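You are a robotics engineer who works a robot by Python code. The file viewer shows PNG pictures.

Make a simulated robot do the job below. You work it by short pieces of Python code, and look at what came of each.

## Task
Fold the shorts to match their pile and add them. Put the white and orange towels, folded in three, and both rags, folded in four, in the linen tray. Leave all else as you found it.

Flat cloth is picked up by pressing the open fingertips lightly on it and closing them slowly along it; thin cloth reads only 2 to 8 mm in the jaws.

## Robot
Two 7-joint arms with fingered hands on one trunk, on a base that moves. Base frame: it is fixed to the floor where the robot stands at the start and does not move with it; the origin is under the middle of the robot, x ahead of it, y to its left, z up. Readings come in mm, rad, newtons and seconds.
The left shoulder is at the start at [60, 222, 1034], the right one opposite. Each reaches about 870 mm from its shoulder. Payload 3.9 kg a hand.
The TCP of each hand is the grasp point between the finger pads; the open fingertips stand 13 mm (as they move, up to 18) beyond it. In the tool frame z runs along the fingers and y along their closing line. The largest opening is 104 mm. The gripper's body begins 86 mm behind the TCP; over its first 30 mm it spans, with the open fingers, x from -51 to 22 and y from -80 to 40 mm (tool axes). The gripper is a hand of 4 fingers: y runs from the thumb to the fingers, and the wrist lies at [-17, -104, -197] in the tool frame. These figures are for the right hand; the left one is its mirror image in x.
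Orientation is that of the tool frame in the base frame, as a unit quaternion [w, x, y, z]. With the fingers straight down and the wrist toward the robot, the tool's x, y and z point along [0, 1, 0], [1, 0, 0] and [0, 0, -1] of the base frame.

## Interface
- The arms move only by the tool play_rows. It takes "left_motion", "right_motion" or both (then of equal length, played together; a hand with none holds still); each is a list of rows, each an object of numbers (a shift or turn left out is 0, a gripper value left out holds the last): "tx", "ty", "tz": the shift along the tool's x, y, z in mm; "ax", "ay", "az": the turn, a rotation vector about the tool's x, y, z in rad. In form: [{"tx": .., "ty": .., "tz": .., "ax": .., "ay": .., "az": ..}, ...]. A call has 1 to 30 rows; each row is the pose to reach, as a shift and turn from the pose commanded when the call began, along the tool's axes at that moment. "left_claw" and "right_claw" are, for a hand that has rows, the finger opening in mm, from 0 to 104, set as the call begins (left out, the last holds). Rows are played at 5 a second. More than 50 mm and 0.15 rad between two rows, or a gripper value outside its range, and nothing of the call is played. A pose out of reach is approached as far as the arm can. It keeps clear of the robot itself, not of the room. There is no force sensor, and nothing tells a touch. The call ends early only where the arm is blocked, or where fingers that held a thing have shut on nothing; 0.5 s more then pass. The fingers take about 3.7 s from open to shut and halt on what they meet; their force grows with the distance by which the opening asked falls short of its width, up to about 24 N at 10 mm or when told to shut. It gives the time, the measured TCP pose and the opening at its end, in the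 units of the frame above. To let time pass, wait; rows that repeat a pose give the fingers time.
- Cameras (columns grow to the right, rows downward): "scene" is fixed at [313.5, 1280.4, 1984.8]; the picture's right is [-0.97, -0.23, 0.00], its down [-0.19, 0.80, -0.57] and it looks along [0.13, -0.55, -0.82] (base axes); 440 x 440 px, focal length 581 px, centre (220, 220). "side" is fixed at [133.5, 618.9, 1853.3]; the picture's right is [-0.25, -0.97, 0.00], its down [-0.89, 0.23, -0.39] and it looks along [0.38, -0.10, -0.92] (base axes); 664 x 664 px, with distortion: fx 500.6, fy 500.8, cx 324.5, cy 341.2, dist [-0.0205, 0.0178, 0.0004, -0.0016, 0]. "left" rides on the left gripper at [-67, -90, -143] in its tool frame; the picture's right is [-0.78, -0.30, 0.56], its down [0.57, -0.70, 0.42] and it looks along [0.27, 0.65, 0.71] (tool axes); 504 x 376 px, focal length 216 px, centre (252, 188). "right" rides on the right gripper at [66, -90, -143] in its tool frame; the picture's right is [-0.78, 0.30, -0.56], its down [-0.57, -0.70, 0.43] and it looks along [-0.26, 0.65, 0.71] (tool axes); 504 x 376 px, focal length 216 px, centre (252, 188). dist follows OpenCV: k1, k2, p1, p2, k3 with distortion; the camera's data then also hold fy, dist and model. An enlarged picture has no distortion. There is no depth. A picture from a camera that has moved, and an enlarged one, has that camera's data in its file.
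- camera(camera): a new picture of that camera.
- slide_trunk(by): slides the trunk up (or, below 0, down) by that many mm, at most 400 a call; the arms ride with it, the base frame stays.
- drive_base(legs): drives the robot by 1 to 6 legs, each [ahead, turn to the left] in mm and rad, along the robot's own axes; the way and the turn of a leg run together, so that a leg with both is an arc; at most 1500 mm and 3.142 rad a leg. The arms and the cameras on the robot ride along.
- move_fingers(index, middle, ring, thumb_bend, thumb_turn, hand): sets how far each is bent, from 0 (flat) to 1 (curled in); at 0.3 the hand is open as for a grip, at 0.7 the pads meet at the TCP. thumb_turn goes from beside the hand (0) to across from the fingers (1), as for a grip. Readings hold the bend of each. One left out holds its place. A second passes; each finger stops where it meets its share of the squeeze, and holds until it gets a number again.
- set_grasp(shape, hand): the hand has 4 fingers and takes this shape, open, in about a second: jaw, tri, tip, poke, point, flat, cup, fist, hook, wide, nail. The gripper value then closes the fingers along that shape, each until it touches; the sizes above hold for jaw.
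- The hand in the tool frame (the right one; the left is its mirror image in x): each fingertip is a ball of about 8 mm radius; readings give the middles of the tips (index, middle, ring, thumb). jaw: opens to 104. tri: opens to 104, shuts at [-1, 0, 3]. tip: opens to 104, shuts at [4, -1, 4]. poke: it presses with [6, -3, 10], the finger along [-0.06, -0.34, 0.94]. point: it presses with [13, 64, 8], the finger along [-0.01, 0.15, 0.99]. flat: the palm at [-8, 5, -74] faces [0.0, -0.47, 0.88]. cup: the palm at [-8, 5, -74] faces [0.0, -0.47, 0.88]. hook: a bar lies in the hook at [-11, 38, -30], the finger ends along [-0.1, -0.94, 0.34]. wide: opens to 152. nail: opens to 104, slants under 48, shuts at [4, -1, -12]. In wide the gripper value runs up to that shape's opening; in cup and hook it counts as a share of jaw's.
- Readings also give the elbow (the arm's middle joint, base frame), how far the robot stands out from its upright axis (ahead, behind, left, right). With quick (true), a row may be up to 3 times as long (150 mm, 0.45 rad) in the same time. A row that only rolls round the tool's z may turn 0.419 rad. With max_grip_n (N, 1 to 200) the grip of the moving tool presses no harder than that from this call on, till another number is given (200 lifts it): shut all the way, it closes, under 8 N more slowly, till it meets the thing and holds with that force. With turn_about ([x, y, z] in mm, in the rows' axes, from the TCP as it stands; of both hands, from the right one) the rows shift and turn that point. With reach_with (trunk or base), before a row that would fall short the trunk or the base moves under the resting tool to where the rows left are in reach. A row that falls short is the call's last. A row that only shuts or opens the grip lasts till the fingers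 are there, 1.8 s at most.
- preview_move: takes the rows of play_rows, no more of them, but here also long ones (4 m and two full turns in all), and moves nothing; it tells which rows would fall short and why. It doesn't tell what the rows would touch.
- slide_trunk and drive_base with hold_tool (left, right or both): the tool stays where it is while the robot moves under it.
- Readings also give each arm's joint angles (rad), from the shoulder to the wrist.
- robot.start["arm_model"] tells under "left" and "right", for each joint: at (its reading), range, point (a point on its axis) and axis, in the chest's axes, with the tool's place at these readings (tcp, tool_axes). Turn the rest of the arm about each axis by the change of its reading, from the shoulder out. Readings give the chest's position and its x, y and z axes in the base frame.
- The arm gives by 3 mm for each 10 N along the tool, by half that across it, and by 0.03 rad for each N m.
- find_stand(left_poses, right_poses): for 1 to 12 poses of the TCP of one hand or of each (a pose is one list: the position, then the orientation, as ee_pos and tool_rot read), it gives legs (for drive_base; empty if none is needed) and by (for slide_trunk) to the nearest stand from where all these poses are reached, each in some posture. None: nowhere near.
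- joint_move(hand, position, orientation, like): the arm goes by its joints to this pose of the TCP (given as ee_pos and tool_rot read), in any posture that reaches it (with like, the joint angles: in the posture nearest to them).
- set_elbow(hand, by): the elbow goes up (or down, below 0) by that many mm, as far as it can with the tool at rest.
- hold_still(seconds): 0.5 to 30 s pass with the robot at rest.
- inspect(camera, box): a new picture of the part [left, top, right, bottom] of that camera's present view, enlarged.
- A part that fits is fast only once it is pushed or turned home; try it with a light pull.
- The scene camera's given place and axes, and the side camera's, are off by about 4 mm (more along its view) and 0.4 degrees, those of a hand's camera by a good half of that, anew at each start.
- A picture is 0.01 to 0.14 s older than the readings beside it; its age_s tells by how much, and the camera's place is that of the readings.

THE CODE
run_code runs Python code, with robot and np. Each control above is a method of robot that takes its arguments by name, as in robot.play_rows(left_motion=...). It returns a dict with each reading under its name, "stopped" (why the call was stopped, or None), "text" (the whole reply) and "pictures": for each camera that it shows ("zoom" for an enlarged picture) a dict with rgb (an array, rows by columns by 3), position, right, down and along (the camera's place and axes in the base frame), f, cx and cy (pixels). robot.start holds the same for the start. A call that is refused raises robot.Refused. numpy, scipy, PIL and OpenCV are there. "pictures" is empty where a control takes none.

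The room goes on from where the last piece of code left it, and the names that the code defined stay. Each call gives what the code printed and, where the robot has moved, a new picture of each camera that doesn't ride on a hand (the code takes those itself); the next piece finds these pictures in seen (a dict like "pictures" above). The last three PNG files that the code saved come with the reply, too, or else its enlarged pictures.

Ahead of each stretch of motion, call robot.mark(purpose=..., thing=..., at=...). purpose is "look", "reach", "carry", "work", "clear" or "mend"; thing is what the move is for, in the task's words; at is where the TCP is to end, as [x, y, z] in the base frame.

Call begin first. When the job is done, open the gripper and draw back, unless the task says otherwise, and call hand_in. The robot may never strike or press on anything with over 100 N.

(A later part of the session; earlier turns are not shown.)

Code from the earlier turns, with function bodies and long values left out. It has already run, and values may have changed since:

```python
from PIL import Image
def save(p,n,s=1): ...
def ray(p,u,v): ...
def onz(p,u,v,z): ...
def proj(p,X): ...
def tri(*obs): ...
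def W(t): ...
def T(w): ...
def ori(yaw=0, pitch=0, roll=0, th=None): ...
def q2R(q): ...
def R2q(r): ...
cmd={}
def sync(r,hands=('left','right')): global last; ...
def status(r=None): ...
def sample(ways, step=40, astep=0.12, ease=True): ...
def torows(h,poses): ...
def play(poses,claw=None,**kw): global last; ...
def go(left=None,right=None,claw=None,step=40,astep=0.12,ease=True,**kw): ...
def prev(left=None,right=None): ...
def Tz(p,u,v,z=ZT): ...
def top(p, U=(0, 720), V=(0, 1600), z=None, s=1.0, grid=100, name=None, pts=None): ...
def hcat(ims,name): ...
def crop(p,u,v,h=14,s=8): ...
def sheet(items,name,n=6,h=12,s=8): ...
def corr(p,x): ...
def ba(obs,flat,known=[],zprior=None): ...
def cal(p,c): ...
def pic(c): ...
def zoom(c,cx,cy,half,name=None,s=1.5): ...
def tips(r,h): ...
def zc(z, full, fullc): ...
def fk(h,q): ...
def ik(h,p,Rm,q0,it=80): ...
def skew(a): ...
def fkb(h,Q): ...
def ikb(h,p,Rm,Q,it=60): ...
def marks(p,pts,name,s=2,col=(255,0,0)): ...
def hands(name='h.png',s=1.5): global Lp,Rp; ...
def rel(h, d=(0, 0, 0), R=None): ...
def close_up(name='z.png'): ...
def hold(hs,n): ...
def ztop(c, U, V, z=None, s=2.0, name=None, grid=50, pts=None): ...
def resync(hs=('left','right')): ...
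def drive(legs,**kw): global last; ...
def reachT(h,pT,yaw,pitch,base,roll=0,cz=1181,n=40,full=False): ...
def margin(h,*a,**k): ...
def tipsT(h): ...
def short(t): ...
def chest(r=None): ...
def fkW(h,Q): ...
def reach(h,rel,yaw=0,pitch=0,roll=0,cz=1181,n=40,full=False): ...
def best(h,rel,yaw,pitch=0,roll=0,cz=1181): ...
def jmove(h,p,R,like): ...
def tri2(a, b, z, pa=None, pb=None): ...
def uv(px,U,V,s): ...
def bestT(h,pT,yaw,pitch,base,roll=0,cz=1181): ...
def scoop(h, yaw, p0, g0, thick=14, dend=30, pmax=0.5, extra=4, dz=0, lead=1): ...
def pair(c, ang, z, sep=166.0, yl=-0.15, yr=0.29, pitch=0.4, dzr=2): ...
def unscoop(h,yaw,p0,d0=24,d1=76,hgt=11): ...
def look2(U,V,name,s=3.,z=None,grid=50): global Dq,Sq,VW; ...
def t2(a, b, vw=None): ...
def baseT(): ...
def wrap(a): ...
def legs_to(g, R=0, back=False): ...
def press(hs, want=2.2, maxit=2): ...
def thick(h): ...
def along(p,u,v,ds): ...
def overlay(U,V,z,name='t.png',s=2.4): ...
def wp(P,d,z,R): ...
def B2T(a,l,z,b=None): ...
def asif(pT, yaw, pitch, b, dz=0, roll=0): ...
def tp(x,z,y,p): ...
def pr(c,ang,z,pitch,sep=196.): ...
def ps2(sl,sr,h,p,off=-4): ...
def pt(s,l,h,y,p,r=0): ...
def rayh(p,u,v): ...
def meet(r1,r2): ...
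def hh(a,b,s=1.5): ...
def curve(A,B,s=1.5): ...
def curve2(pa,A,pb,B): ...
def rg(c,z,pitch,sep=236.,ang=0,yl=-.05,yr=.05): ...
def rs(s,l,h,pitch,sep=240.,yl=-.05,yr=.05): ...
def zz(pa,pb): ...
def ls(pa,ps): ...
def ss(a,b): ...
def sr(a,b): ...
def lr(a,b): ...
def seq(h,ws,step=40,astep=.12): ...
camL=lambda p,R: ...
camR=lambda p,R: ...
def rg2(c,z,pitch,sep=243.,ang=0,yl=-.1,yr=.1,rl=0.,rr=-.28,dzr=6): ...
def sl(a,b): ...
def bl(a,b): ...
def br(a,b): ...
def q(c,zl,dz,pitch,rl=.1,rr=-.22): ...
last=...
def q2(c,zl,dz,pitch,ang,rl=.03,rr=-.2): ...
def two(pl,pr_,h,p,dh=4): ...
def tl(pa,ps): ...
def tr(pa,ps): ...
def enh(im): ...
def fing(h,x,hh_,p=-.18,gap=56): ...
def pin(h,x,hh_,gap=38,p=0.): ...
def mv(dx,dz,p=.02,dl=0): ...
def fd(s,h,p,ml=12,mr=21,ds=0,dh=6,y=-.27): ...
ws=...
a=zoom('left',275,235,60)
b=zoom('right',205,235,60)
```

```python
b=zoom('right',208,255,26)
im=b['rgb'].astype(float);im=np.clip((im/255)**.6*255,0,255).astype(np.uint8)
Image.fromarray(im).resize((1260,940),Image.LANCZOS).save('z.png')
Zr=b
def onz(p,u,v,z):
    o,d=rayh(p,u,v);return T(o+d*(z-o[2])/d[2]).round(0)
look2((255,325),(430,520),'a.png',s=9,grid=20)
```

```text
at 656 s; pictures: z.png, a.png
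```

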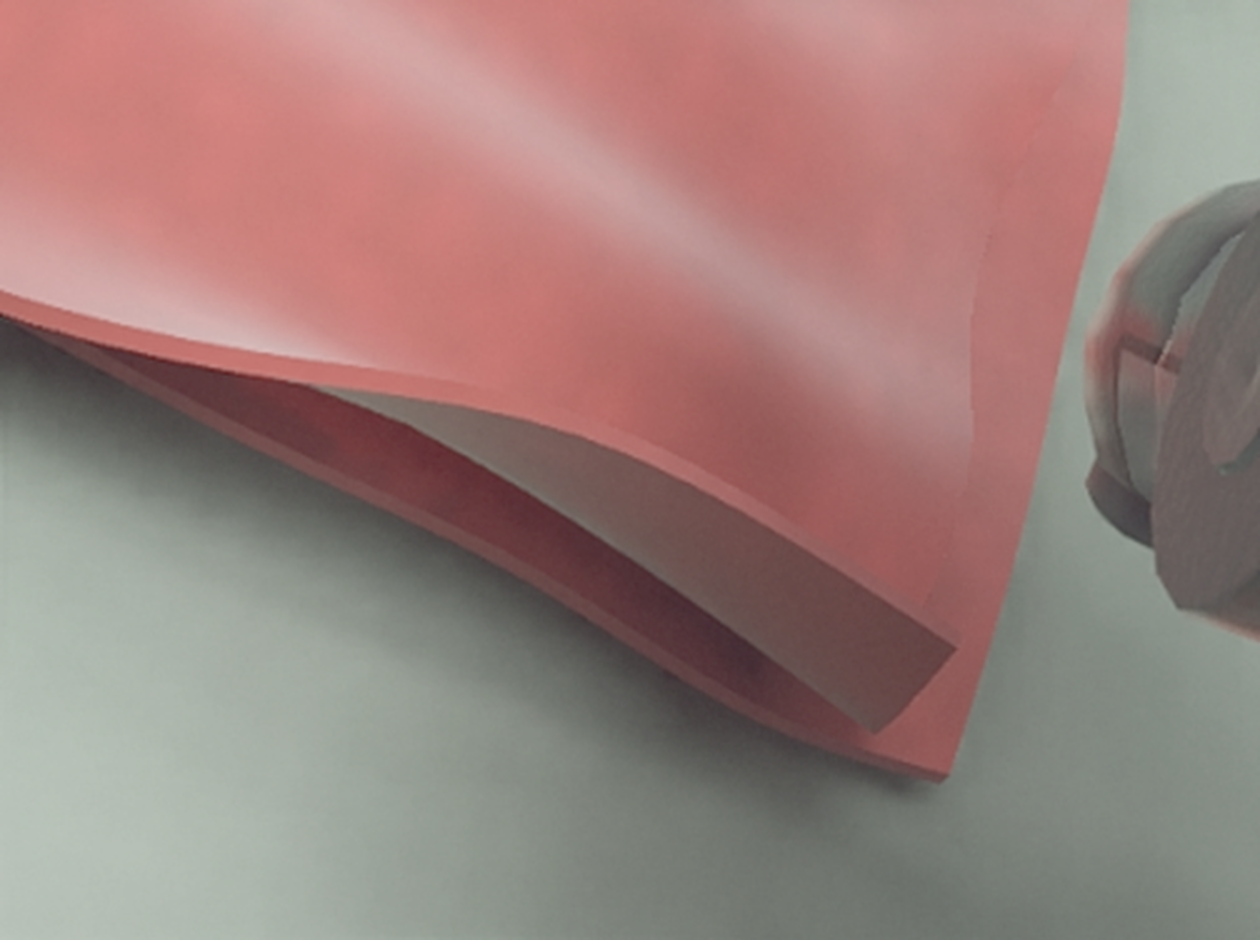

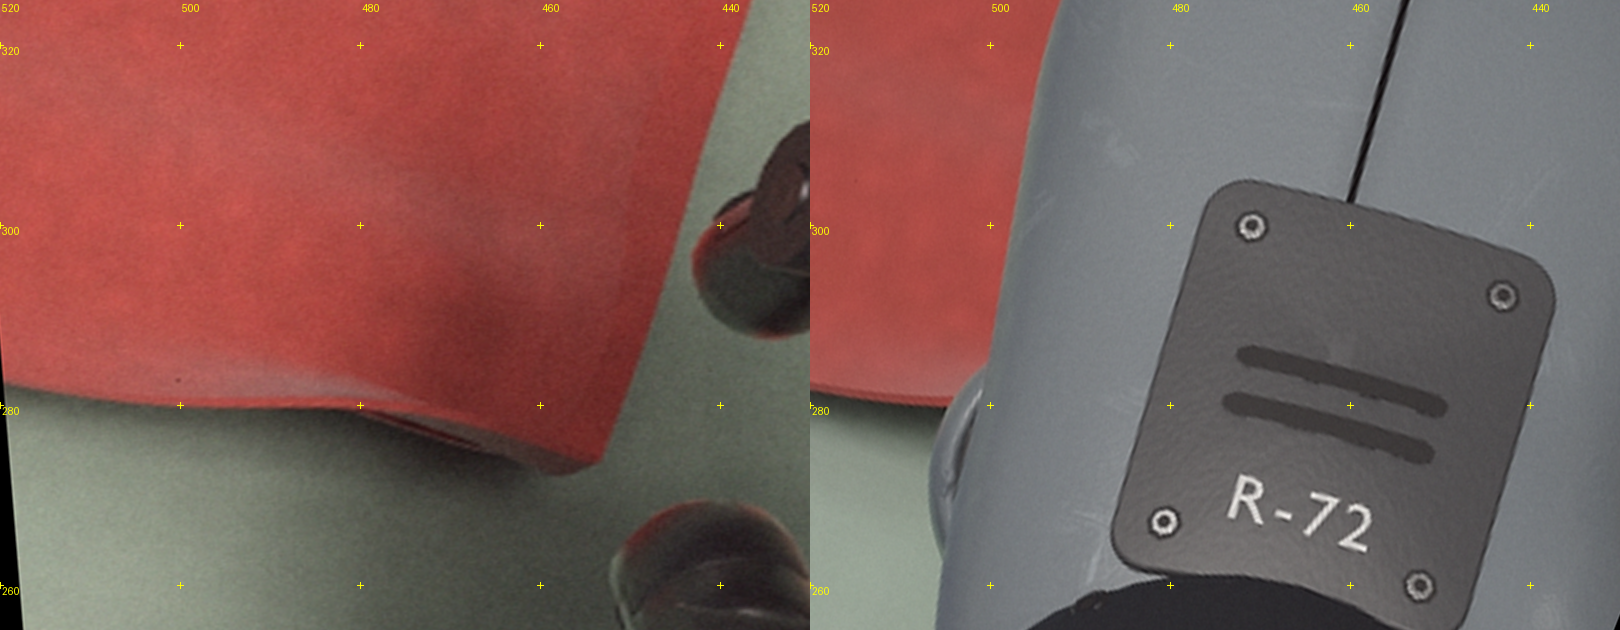

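```python
nearL=np.array([342,738.]);nearR=np.array([274,453.]);crL=np.array([481,701.]);crR=np.array([398,416.])
mn=(nearL+nearR)/2;mc=(crL+crR)/2;dw=(mc-mn)/np.linalg.norm(mc-mn);print(mn,mc,np.linalg.norm(mc-mn),np.arctan2(dw[1],dw[0]))
print('long axis',np.arctan2(*(nearL-nearR)[::-1]),np.arctan2(*(crL-crR)[::-1]),np.linalg.norm(nearL-nearR),np.linalg.norm(crL-crR))
C=mn+dw*72;print(C)
yw=1.305
b=baseT();pk=B2T(480,230,980,b);print(pk)
S=sample(dict(left=[(W([340,790,950]),ori(-.28,.25)),(W(pk),ori(-.26,.1)),(W(pk),ori(-.26,.1))],right=[(W([330,520,915]),ori(.4,.2)),(W([*C,885]),ori(yw,0)),(W([*C,846]),ori(yw,0))]),40,.14,True)
print(len(S['left']),short(prev(S['left'],S['right'])))
for bb in([-172,616,1.55],[-175,900,1.55],[-175,1000,1.55]):
    bb=np.array(bb,float)
    L=[([*C,1030],1.45,.2)] if bb[1]<700 else [([458,1375,1030],1.57,.3),([458,1375,970],1.57,.3),([458,1225,868],1.57,.55),([458,1190,868],1.57,.55),([607,1375,970],1.57,.3),([607,1190,868],1.57,.55)]
    for p,y,pt_ in L:
        P=asif(p,y,pt_,bb)
        r=robot.find_stand(right_poses=[[float(a) for a in np.r_[P[0],R2q(P[1])]]]);print(bb,p,r['text'][:120])
```

```text
[308.  595.5] [439.5 558.5] 136.6061858043039 -0.2742775590249614
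long axis 1.336578837661168 1.287406475750775 293.0 296.84002425549016
[377.30872086 575.99868691]
[302.29973272 863.90879011 980.        ]
14 every row is in reach
[-172.    616.      1.55] [np.float64(377.3087208624904), np.float64(575.9986869056111), 1030] legs: []
by: 0.0
[-175.    900.      1.55] [458, 1375, 1030] legs: []
by: 0.0
[-175.    900.      1.55] [458, 1375, 970] legs: []
by: 0.0
[-175.    900.      1.55] [458, 1225, 868] legs: []
by: 0.0
[-175.    900.      1.55] [458, 1190, 868] legs: []
by: 0.0
[-175.    900.      1.55] [607, 1375, 970] legs: [[0.0, -1.571], [150.0, 0.0], [0.0, 1.571]]
by: 0.0
[-175.    900.      1.55] [607, 1190, 868] legs: [[0.0, -1.571], [75.0, 0.0], [0.0, 1.571]]
by: -100.0
[-175.   1000.      1.55] [458, 1375, 1030] legs: []
by: 0.0
[-175.   1000.      1.55] [458, 1375, 970] legs: []
by: 0.0
[-175.   1000.      1.55] [458, 1225, 868] legs: []
by: 0.0
[-175.   1000.      1.55] [458, 1190, 868] legs: []
by: 0.0
[-175.   1000.      1.55] [607, 1375, 970] legs: [[0.0, -0.785], [106.1, 0.0], [0.0, 0.785]]
by: 0.0
[-175.   1000.      1.55] [607, 1190, 868] legs: [[0.0, -1.571], [75.0, 0.0], [0.0, 1.571]]
by: -100.0
at 656 s; pictures: scene, side
```

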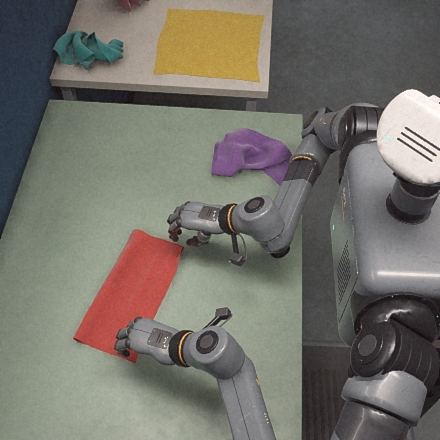

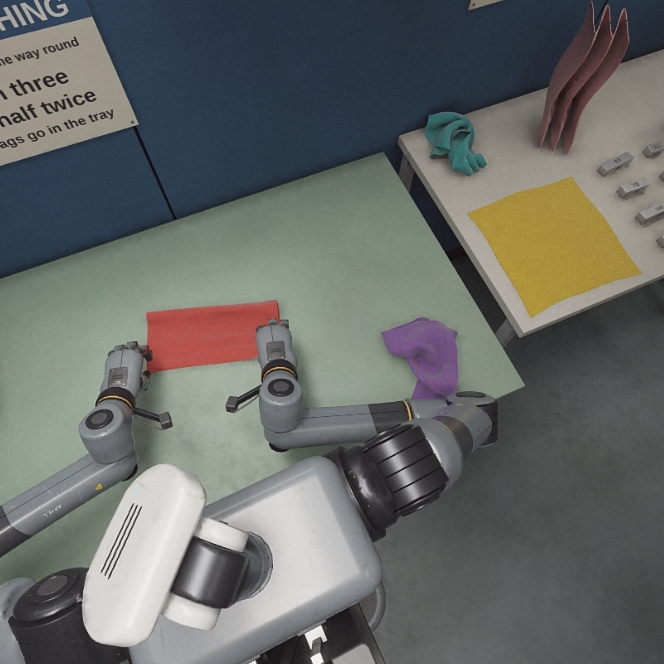

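```python
robot.mark(purpose='reach',thing='red rag',at=[float(x) for x in W([*C,838])])
play(S,claw=dict(left=40,right=54))
status();print(tipsT('right'));hands('h.png');look2((230,540),(380,780),'a.png',s=2.2)
```

```text
left T [302.7 863.9 980.5] err [0.4 0.  0.5] rot err 0.006 gap 40.0 elb [ -83. 1122. 1239.] q [ 0.09  1.8  -0.32  2.51  0.88 -0.72  1.  ]
right T [376.8 576.3 846.6] err [-0.6  0.2  0.6] rot err 0.003 gap 53.1 elb [ 127.  215. 1082.] q [ 0.83  0.92 -1.03  1.87  1.35 -0.9  -0.3 ]
base [-169.  616.] 0.038 chest z 1181.1 t 660.0 stopped None
[[376. 613. 842.]
 [397. 607. 843.]
 [418. 601. 847.]
 [368. 541. 843.]]
at 660 s; pictures: scene, side, h.png, a.png
```

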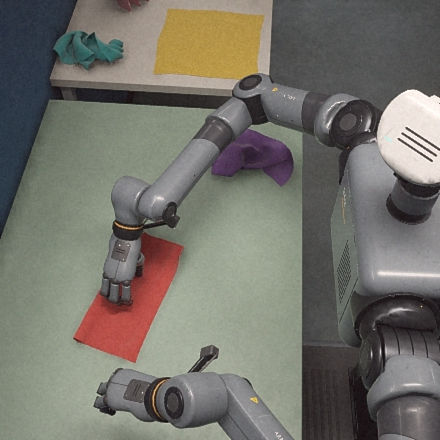

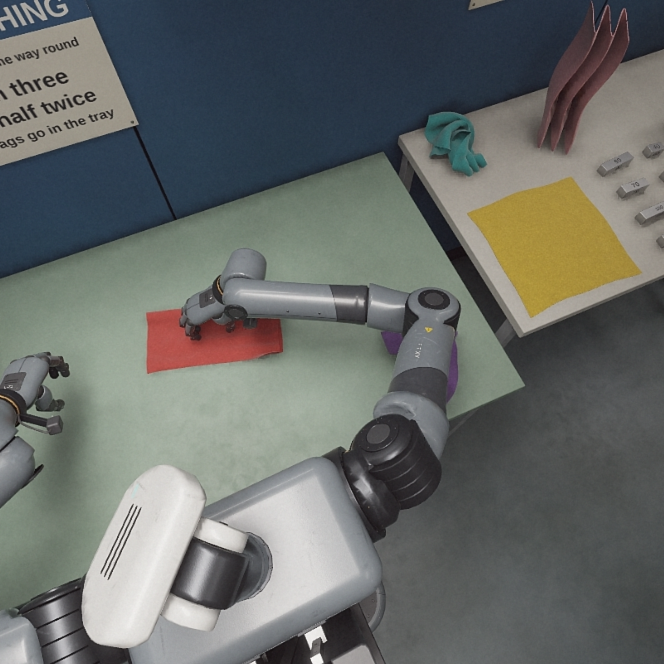

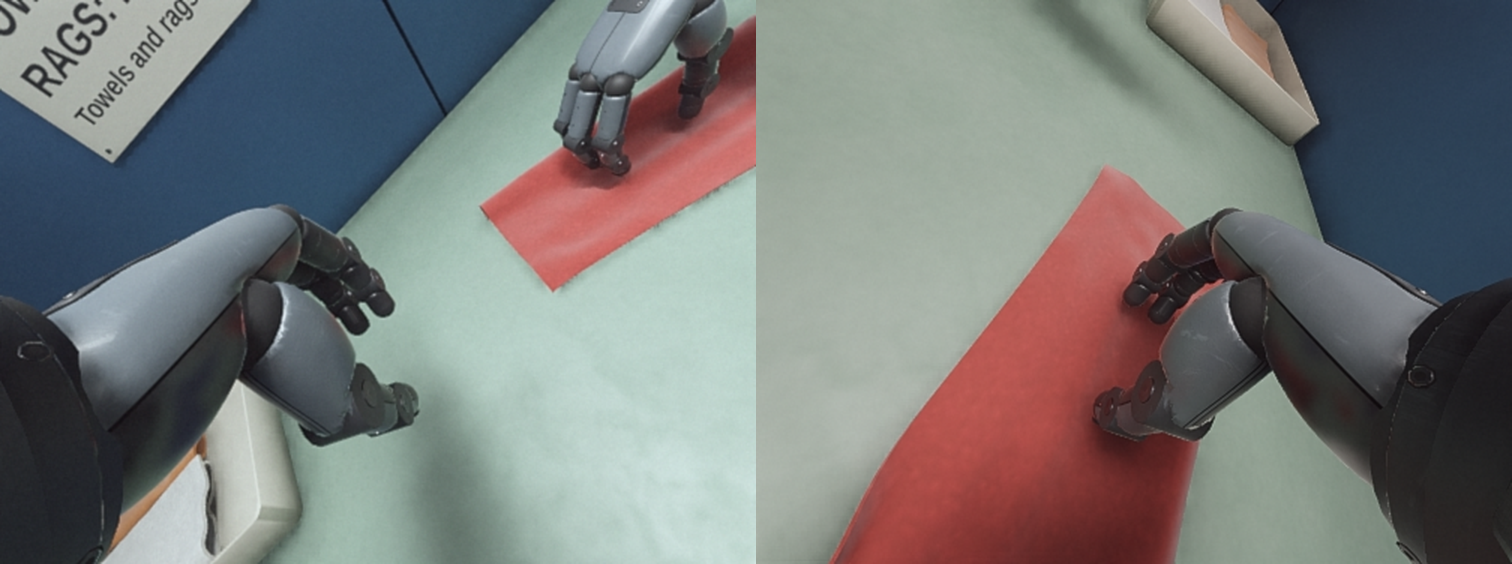

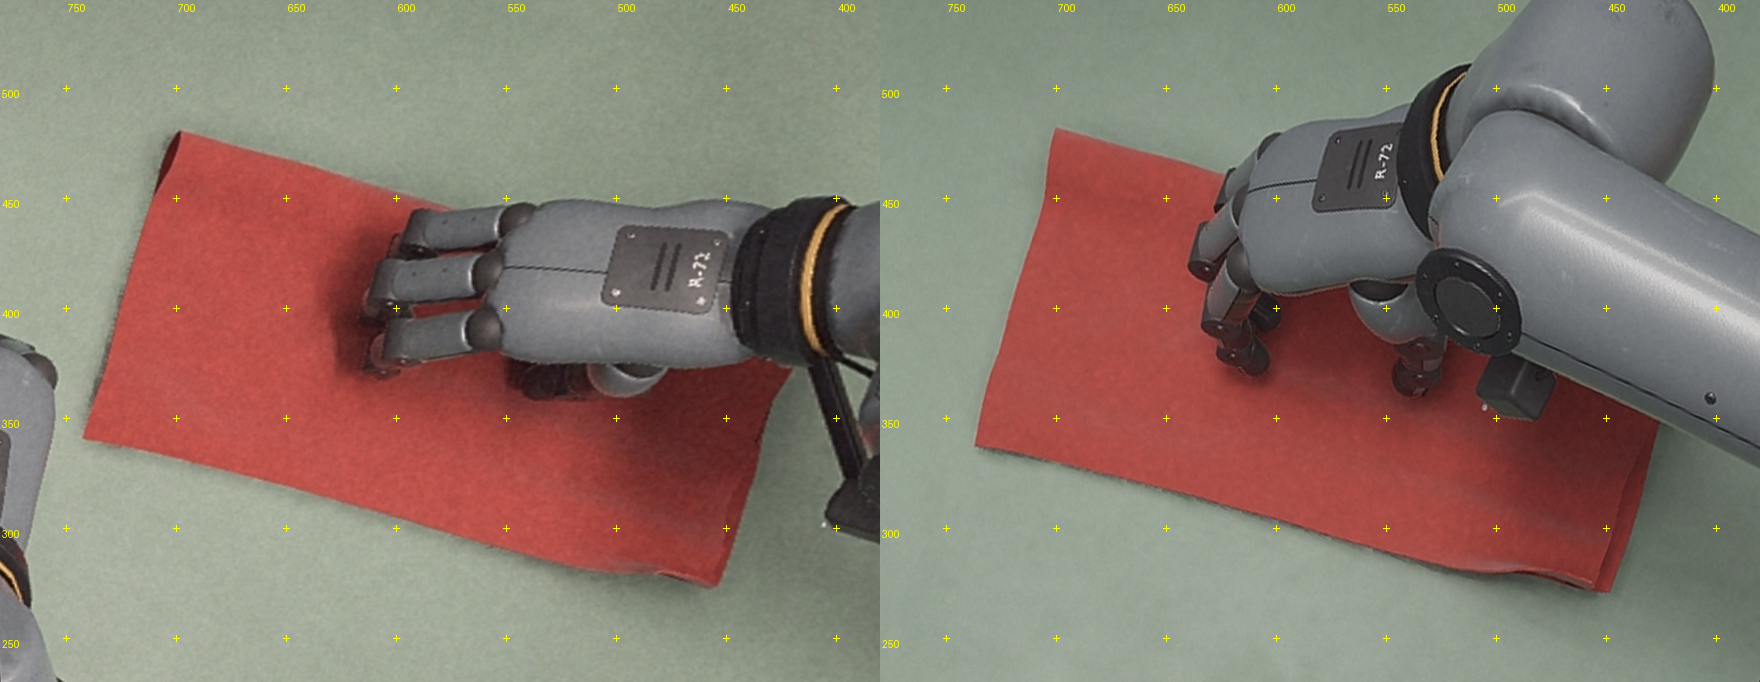

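```python
play({'right':[(W([*C,839]),ori(yw,0)),(W([*C,834]),ori(yw,0))]})
print(last['right_ee_pos'][2]-cmd['right'][0][2]);press(['right'],2.4);status();print(tipsT('right'))
a=zoom('right',245,235,70,'z.png',2)
```

```text
2.1000000000000227
give {'right': np.float64(2.1)} z {'right': 836.1}
left T [301.9 864.1 980.5] err [-0.4  0.1  0.5] rot err 0.006 gap 40.0 elb [ -84. 1122. 1240.] q [ 0.09  1.8  -0.32  2.51  0.88 -0.72  1.  ]
right T [376.7 576.3 836.1] err [-0.7  0.2  2.1] rot err 0.005 gap 53.1 elb [ 126.  216. 1077.] q [ 0.82  0.91 -1.04  1.86  1.34 -0.88 -0.31]
base [-169.  616.] 0.038 chest z 1181.3 t 660.9 stopped None
[[375. 612. 832.]
 [396. 609. 834.]
 [418. 601. 836.]
 [368. 541. 833.]]
at 661 s; pictures: scene, side, z.png
```

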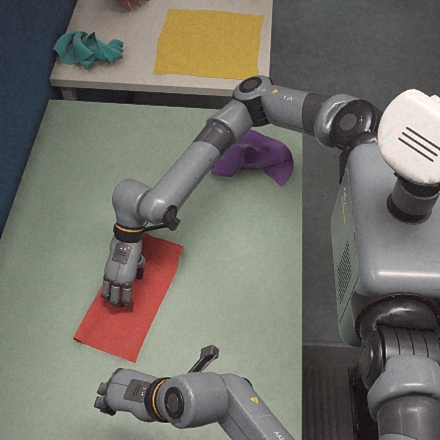

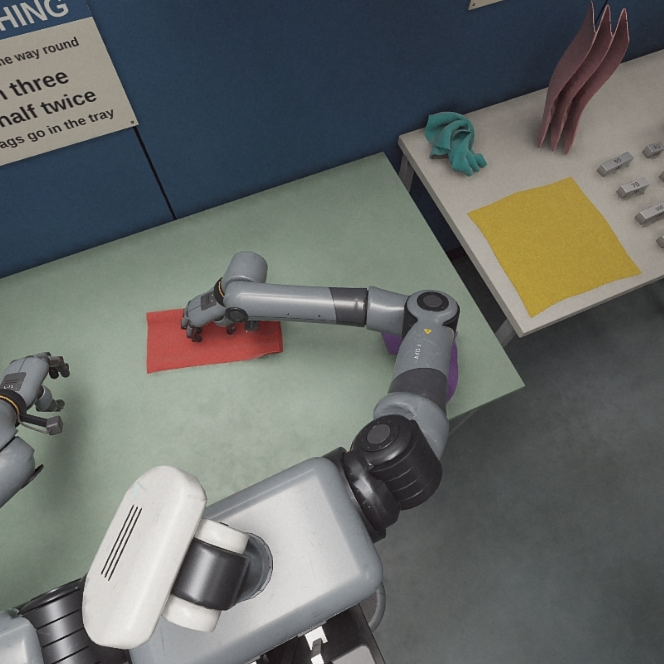

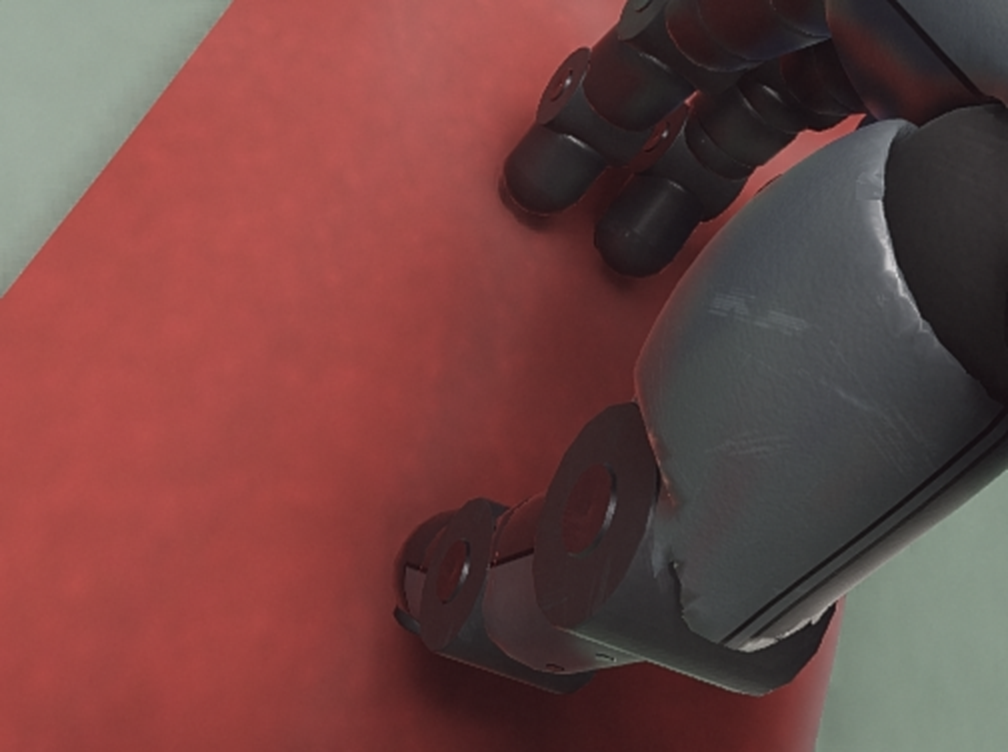

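```python
play({'right':[rel('right',(0,0,-1))]*10},claw=dict(right=0))
status();print(tipsT('right'),thick('right'))
hands('h.png');look2((230,540),(380,780),'a.png',s=2.2);a=zoom('right',235,235,80,'z.png',2)
```

```text
left T [302.  864.5 980.4] err [-0.4  0.5  0.4] rot err 0.006 gap 40.0 elb [ -84. 1122. 1240.] q [ 0.09  1.8  -0.32  2.51  0.88 -0.71  1.  ]
right T [377.3 577.9 837. ] err [-0.3  1.8  4. ] rot err 0.006 gap 0.0 elb [ 126.  217. 1077.] q [ 0.82  0.91 -1.03  1.86  1.34 -0.88 -0.3 ]
base [-169.  616.] 0.038 chest z 1181.2 t 663.3 stopped None
[[373. 586. 831.]
 [389. 582. 832.]
 [407. 571. 835.]
 [373. 565. 834.]] [7.  9.1]
at 664 s; pictures: scene, side, h.png, a.png, z.png
```

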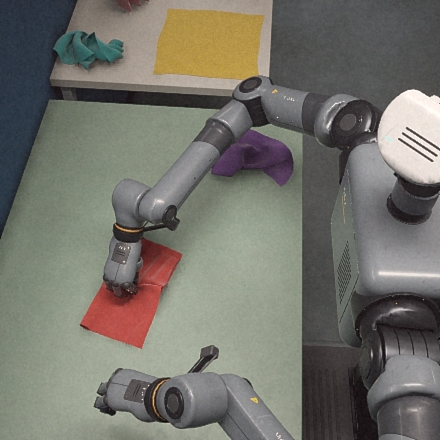

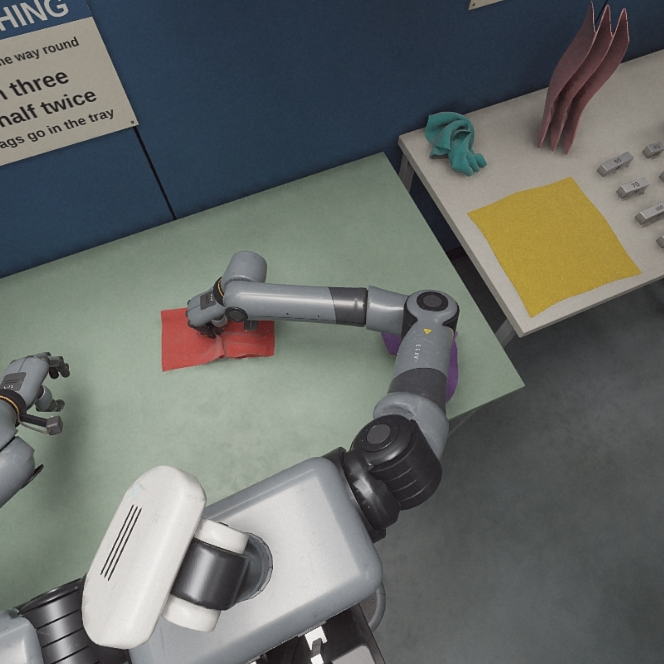

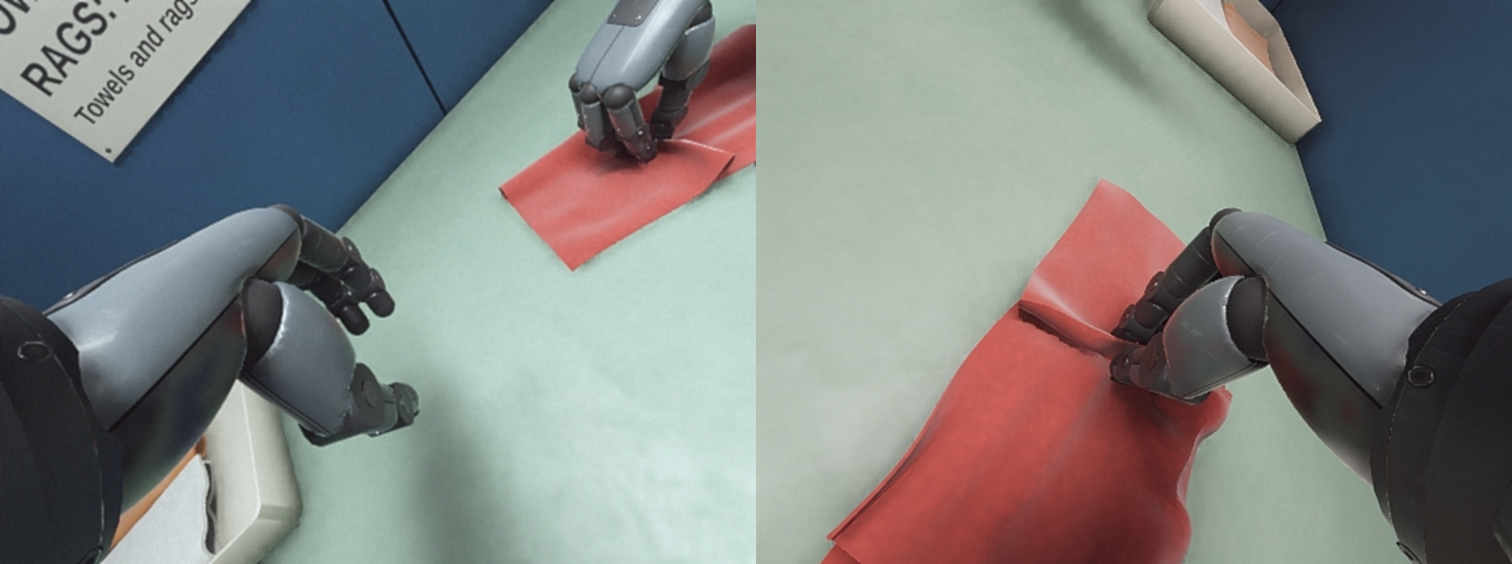

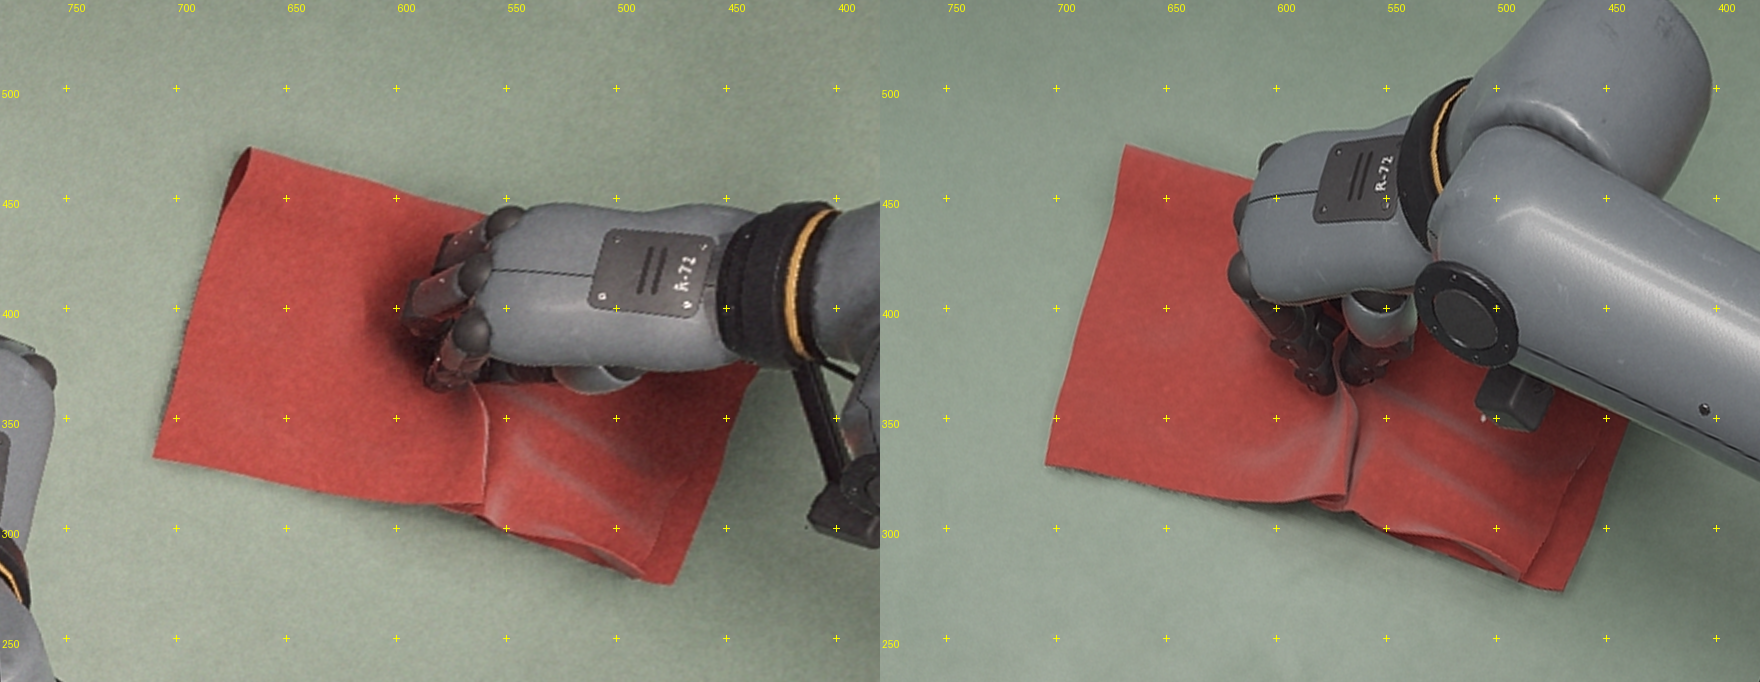

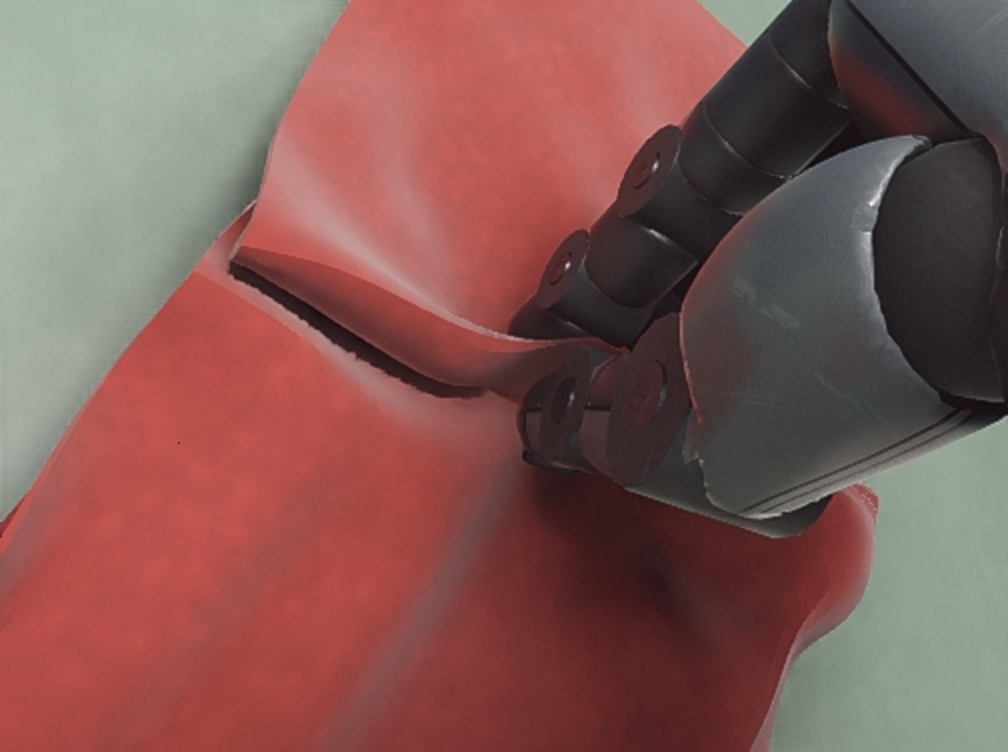

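```python
robot.mark(purpose='work',thing='red rag',at=[float(x) for x in W([*C,1010])])
play({'right':[(W([*C,z]),ori(yw,0)) for z in(841,853,868,885)]})
status();print(thick('right'))
hands('h.png');look2((230,540),(380,780),'a.png',s=2.2);a=zoom('right',205,235,110,'z.png',2)
```

```text
left T [302.5 864.2 980.4] err [0.2 0.3 0.4] rot err 0.006 gap 40.0 elb [ -84. 1122. 1240.] q [ 0.09  1.8  -0.32  2.51  0.88 -0.71  1.  ]
right T [376.3 576.2 885.6] err [-1.1  0.   0.6] rot err 0.002 gap 0.0 elb [ 129.  210. 1096.] q [ 0.87  0.96 -0.98  1.93  1.4  -0.96 -0.26]
base [-169.  616.] 0.038 chest z 1181.2 t 665.6 stopped None
[-0.3  2.1]
at 666 s; pictures: scene, side, h.png, a.png, z.png
```

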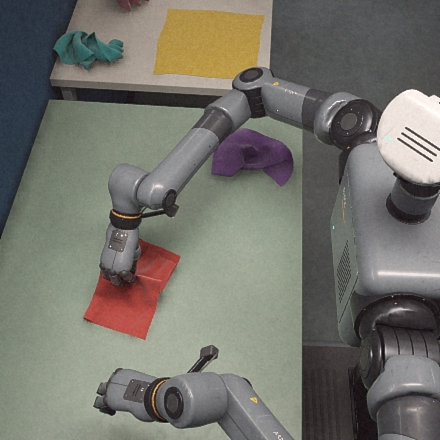

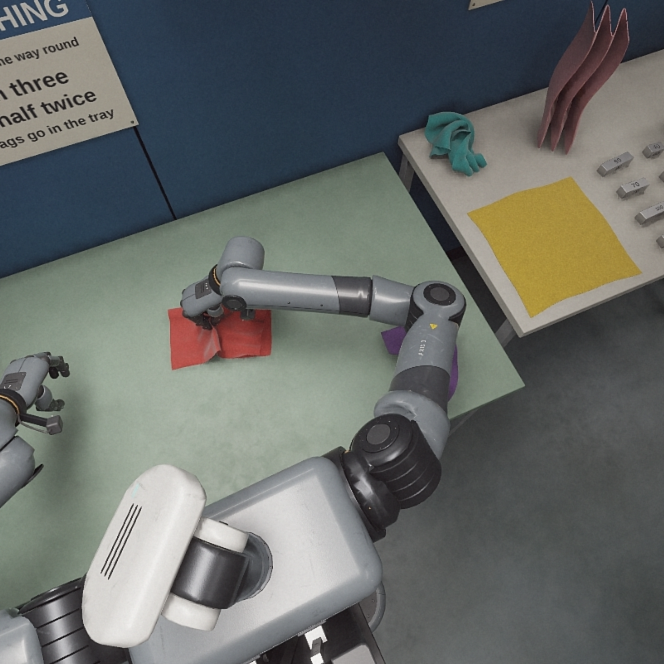

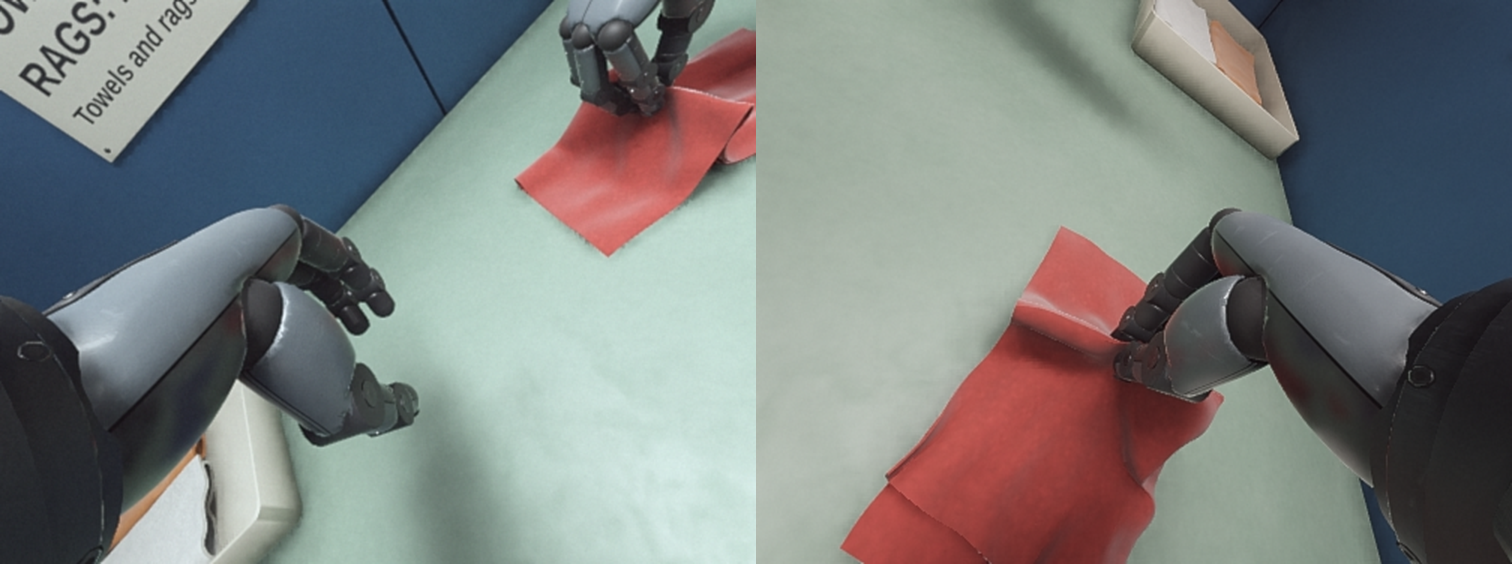

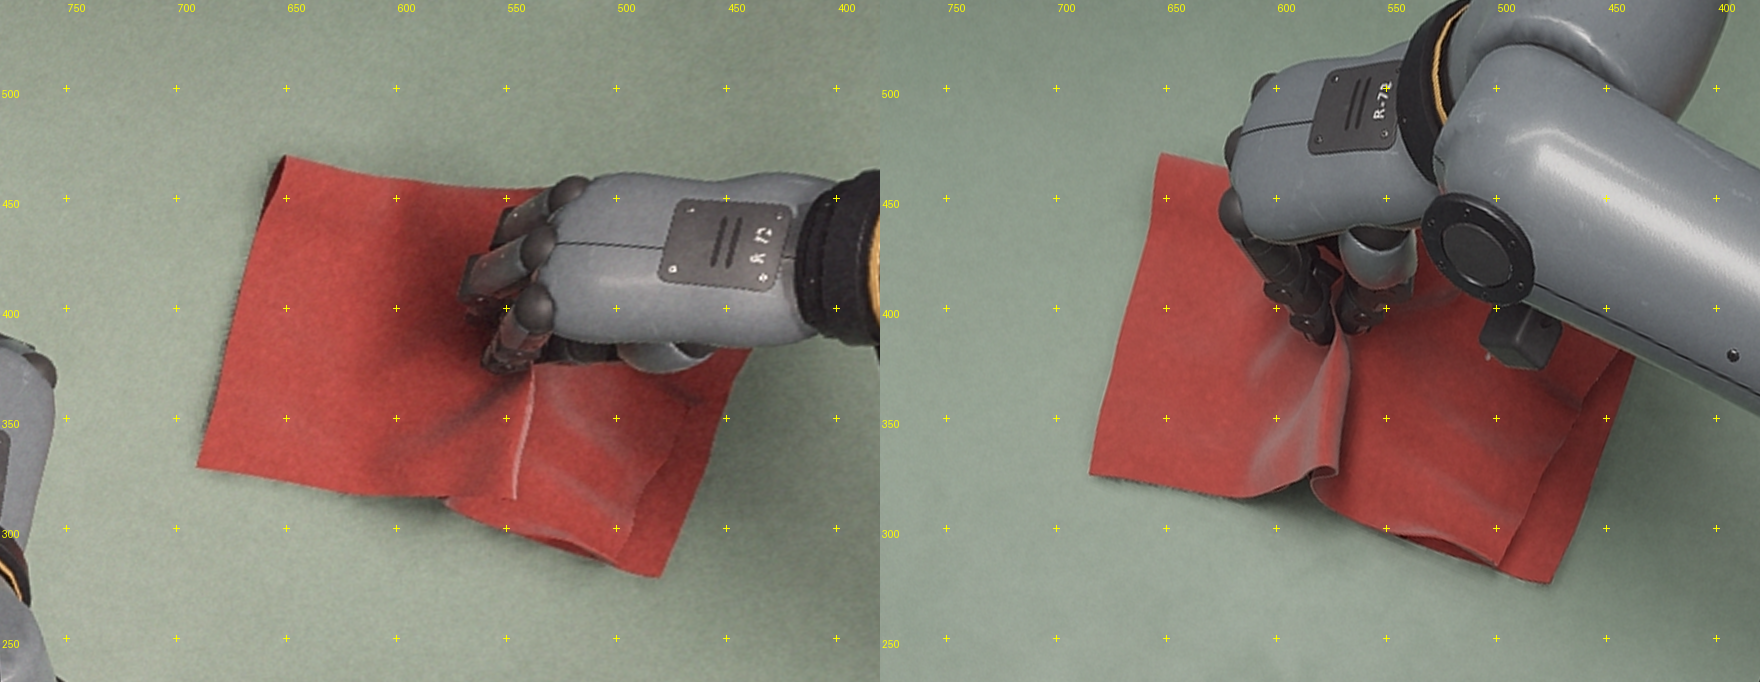

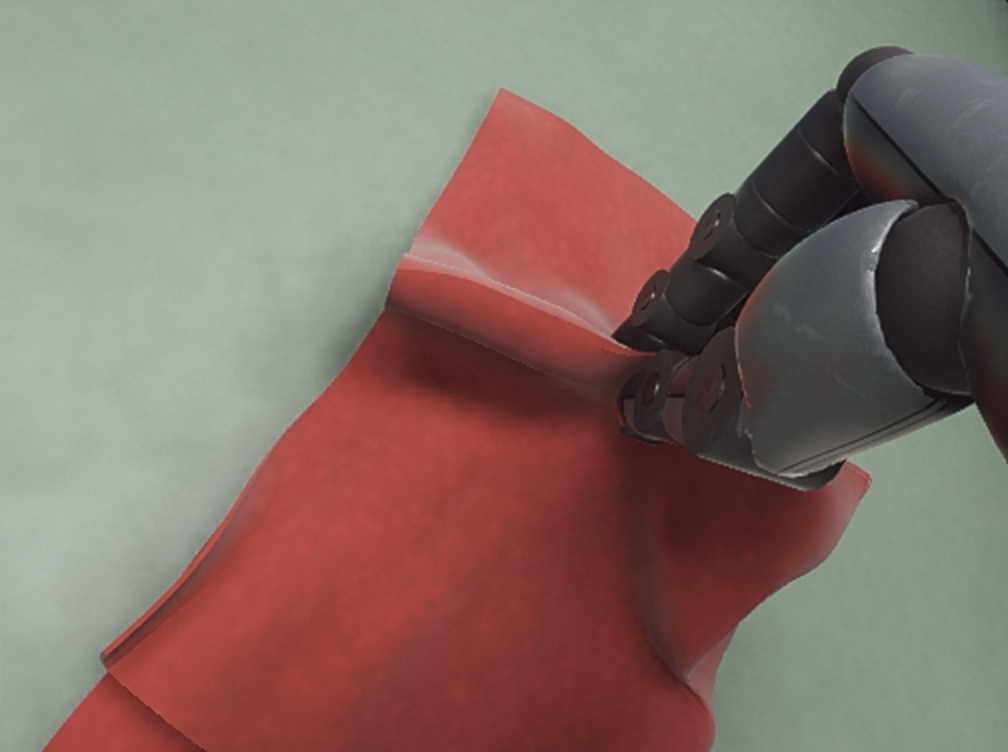

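```python
look2((280,400),(520,650),'a.png',s=7,grid=20,z=850)
a=zoom('left',455,75,50,'z.png',2.4)
print(last['right_fingertips'],last['right_fingers'] if 'right_fingers' in last else [k for k in last])
```

```text
[[6.5, 1.6, 4.6], [-11.2, 3.0, 4.6], [-29.5, 0.7, 1.2], [-1.5, -9.7, 3.1]] ['stopped', 'text', 'clock', 'left_ee_pos', 'left_tool_rot', 'left_finger_gap', 'left_shape', 'left_bend', 'left_fingertips', 'left_joint angles', 'left_elbow', 'right_ee_pos', 'right_tool_rot', 'right_finger_gap', 'right_shape', 'right_bend', 'right_fingertips', 'right_joint angles', 'right_elbow', "right joints allow a turn about the tool's z of", 'trunk travel left (down, up)', 'robot x, y, heading', 'stands out', 'chest position', 'chest axes', 'pictures']
at 666 s; pictures: a.png, z.png
```

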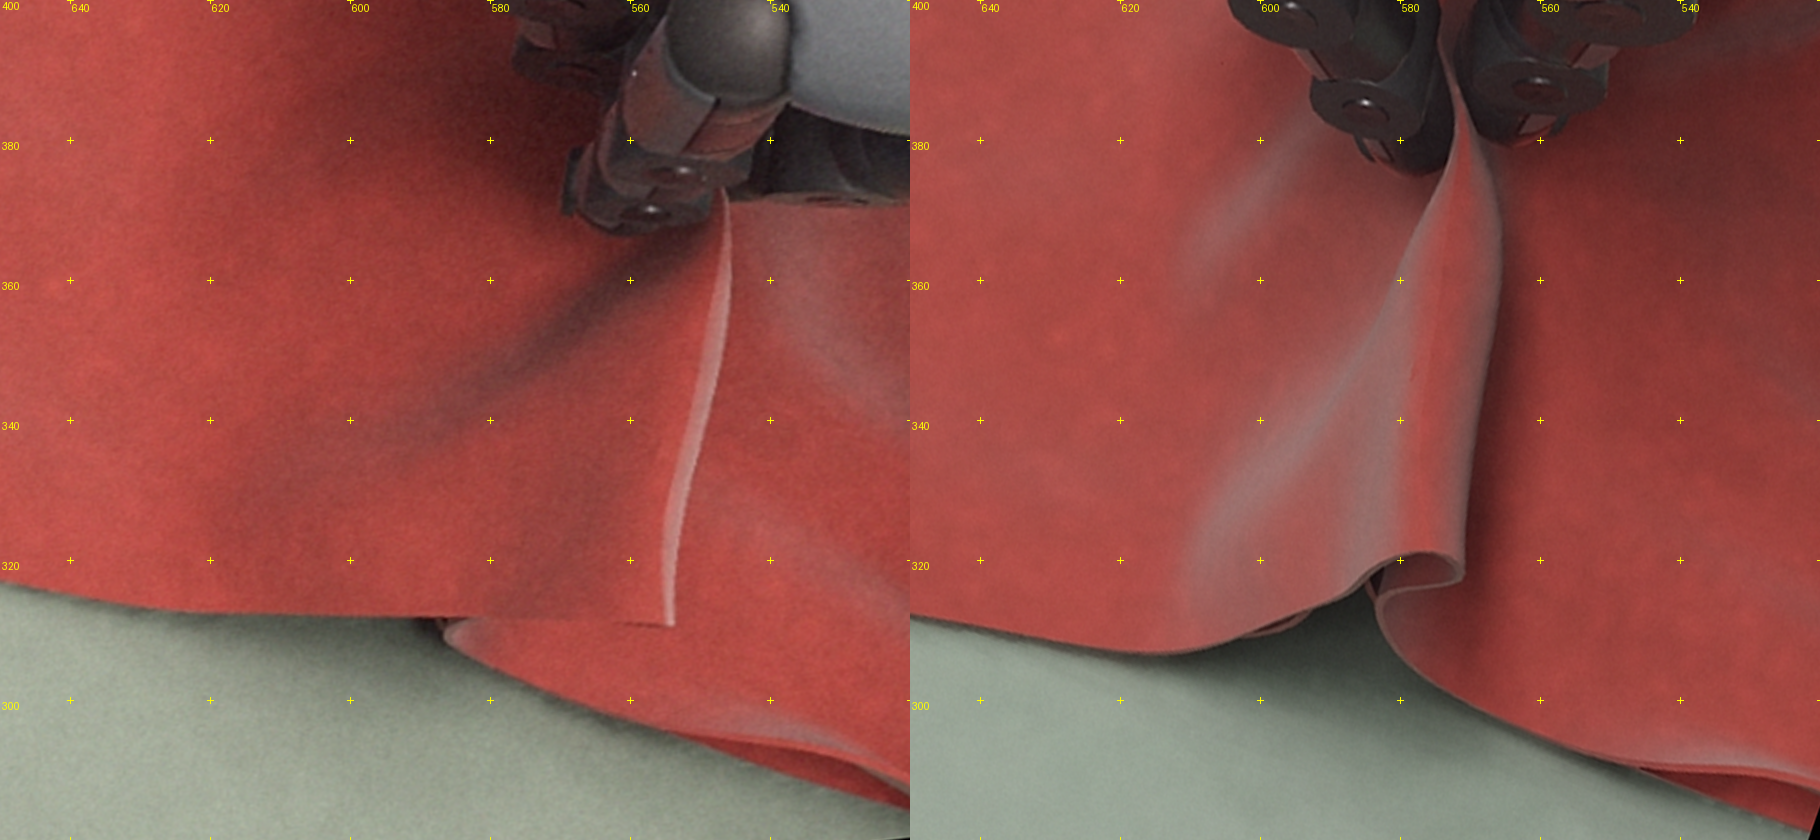

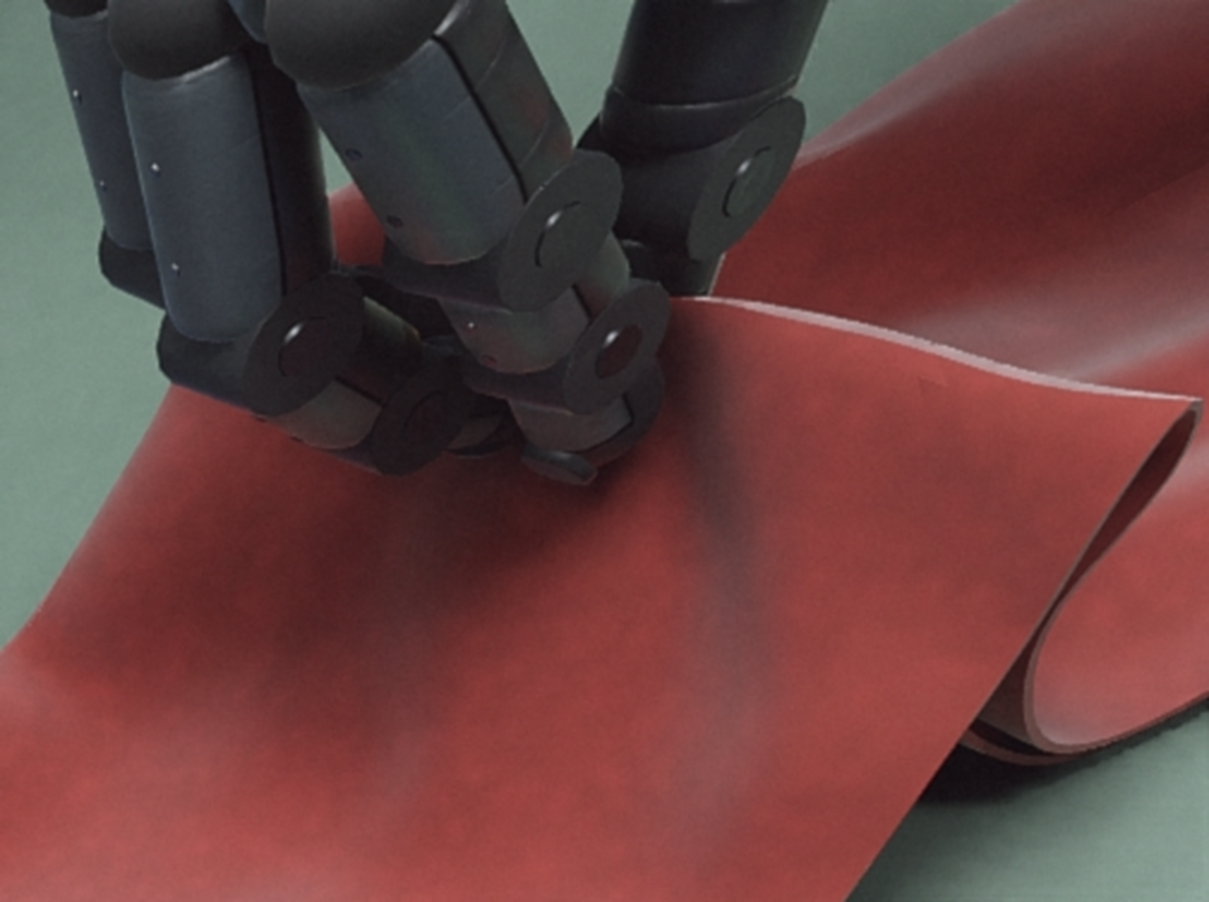

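```python
play({'right':[(W([*C,z]),ori(yw,0)) for z in(897,910)]})
status();print(thick('right'))
look2((230,540),(380,780),'a.png',s=2.2);a=zoom('left',445,65,65,'z.png',2.4);hands('h.png')
```

```text
left T [302.6 864.3 980.2] err [0.2 0.4 0.2] rot err 0.007 gap 40.0 elb [ -84. 1122. 1239.] q [ 0.09  1.79 -0.33  2.5   0.87 -0.72  1.  ]
right T [376.7 576.1 910.3] err [-0.6  0.   0.3] rot err 0.003 gap 0.0 elb [ 132.  207. 1110.] q [ 0.91  0.99 -0.96  1.95  1.44 -0.98 -0.24]
base [-169.  616.] 0.038 chest z 1182.0 t 666.7 stopped None
[-0.3  2.1]
at 667 s; pictures: scene, side, a.png, z.png, h.png
```

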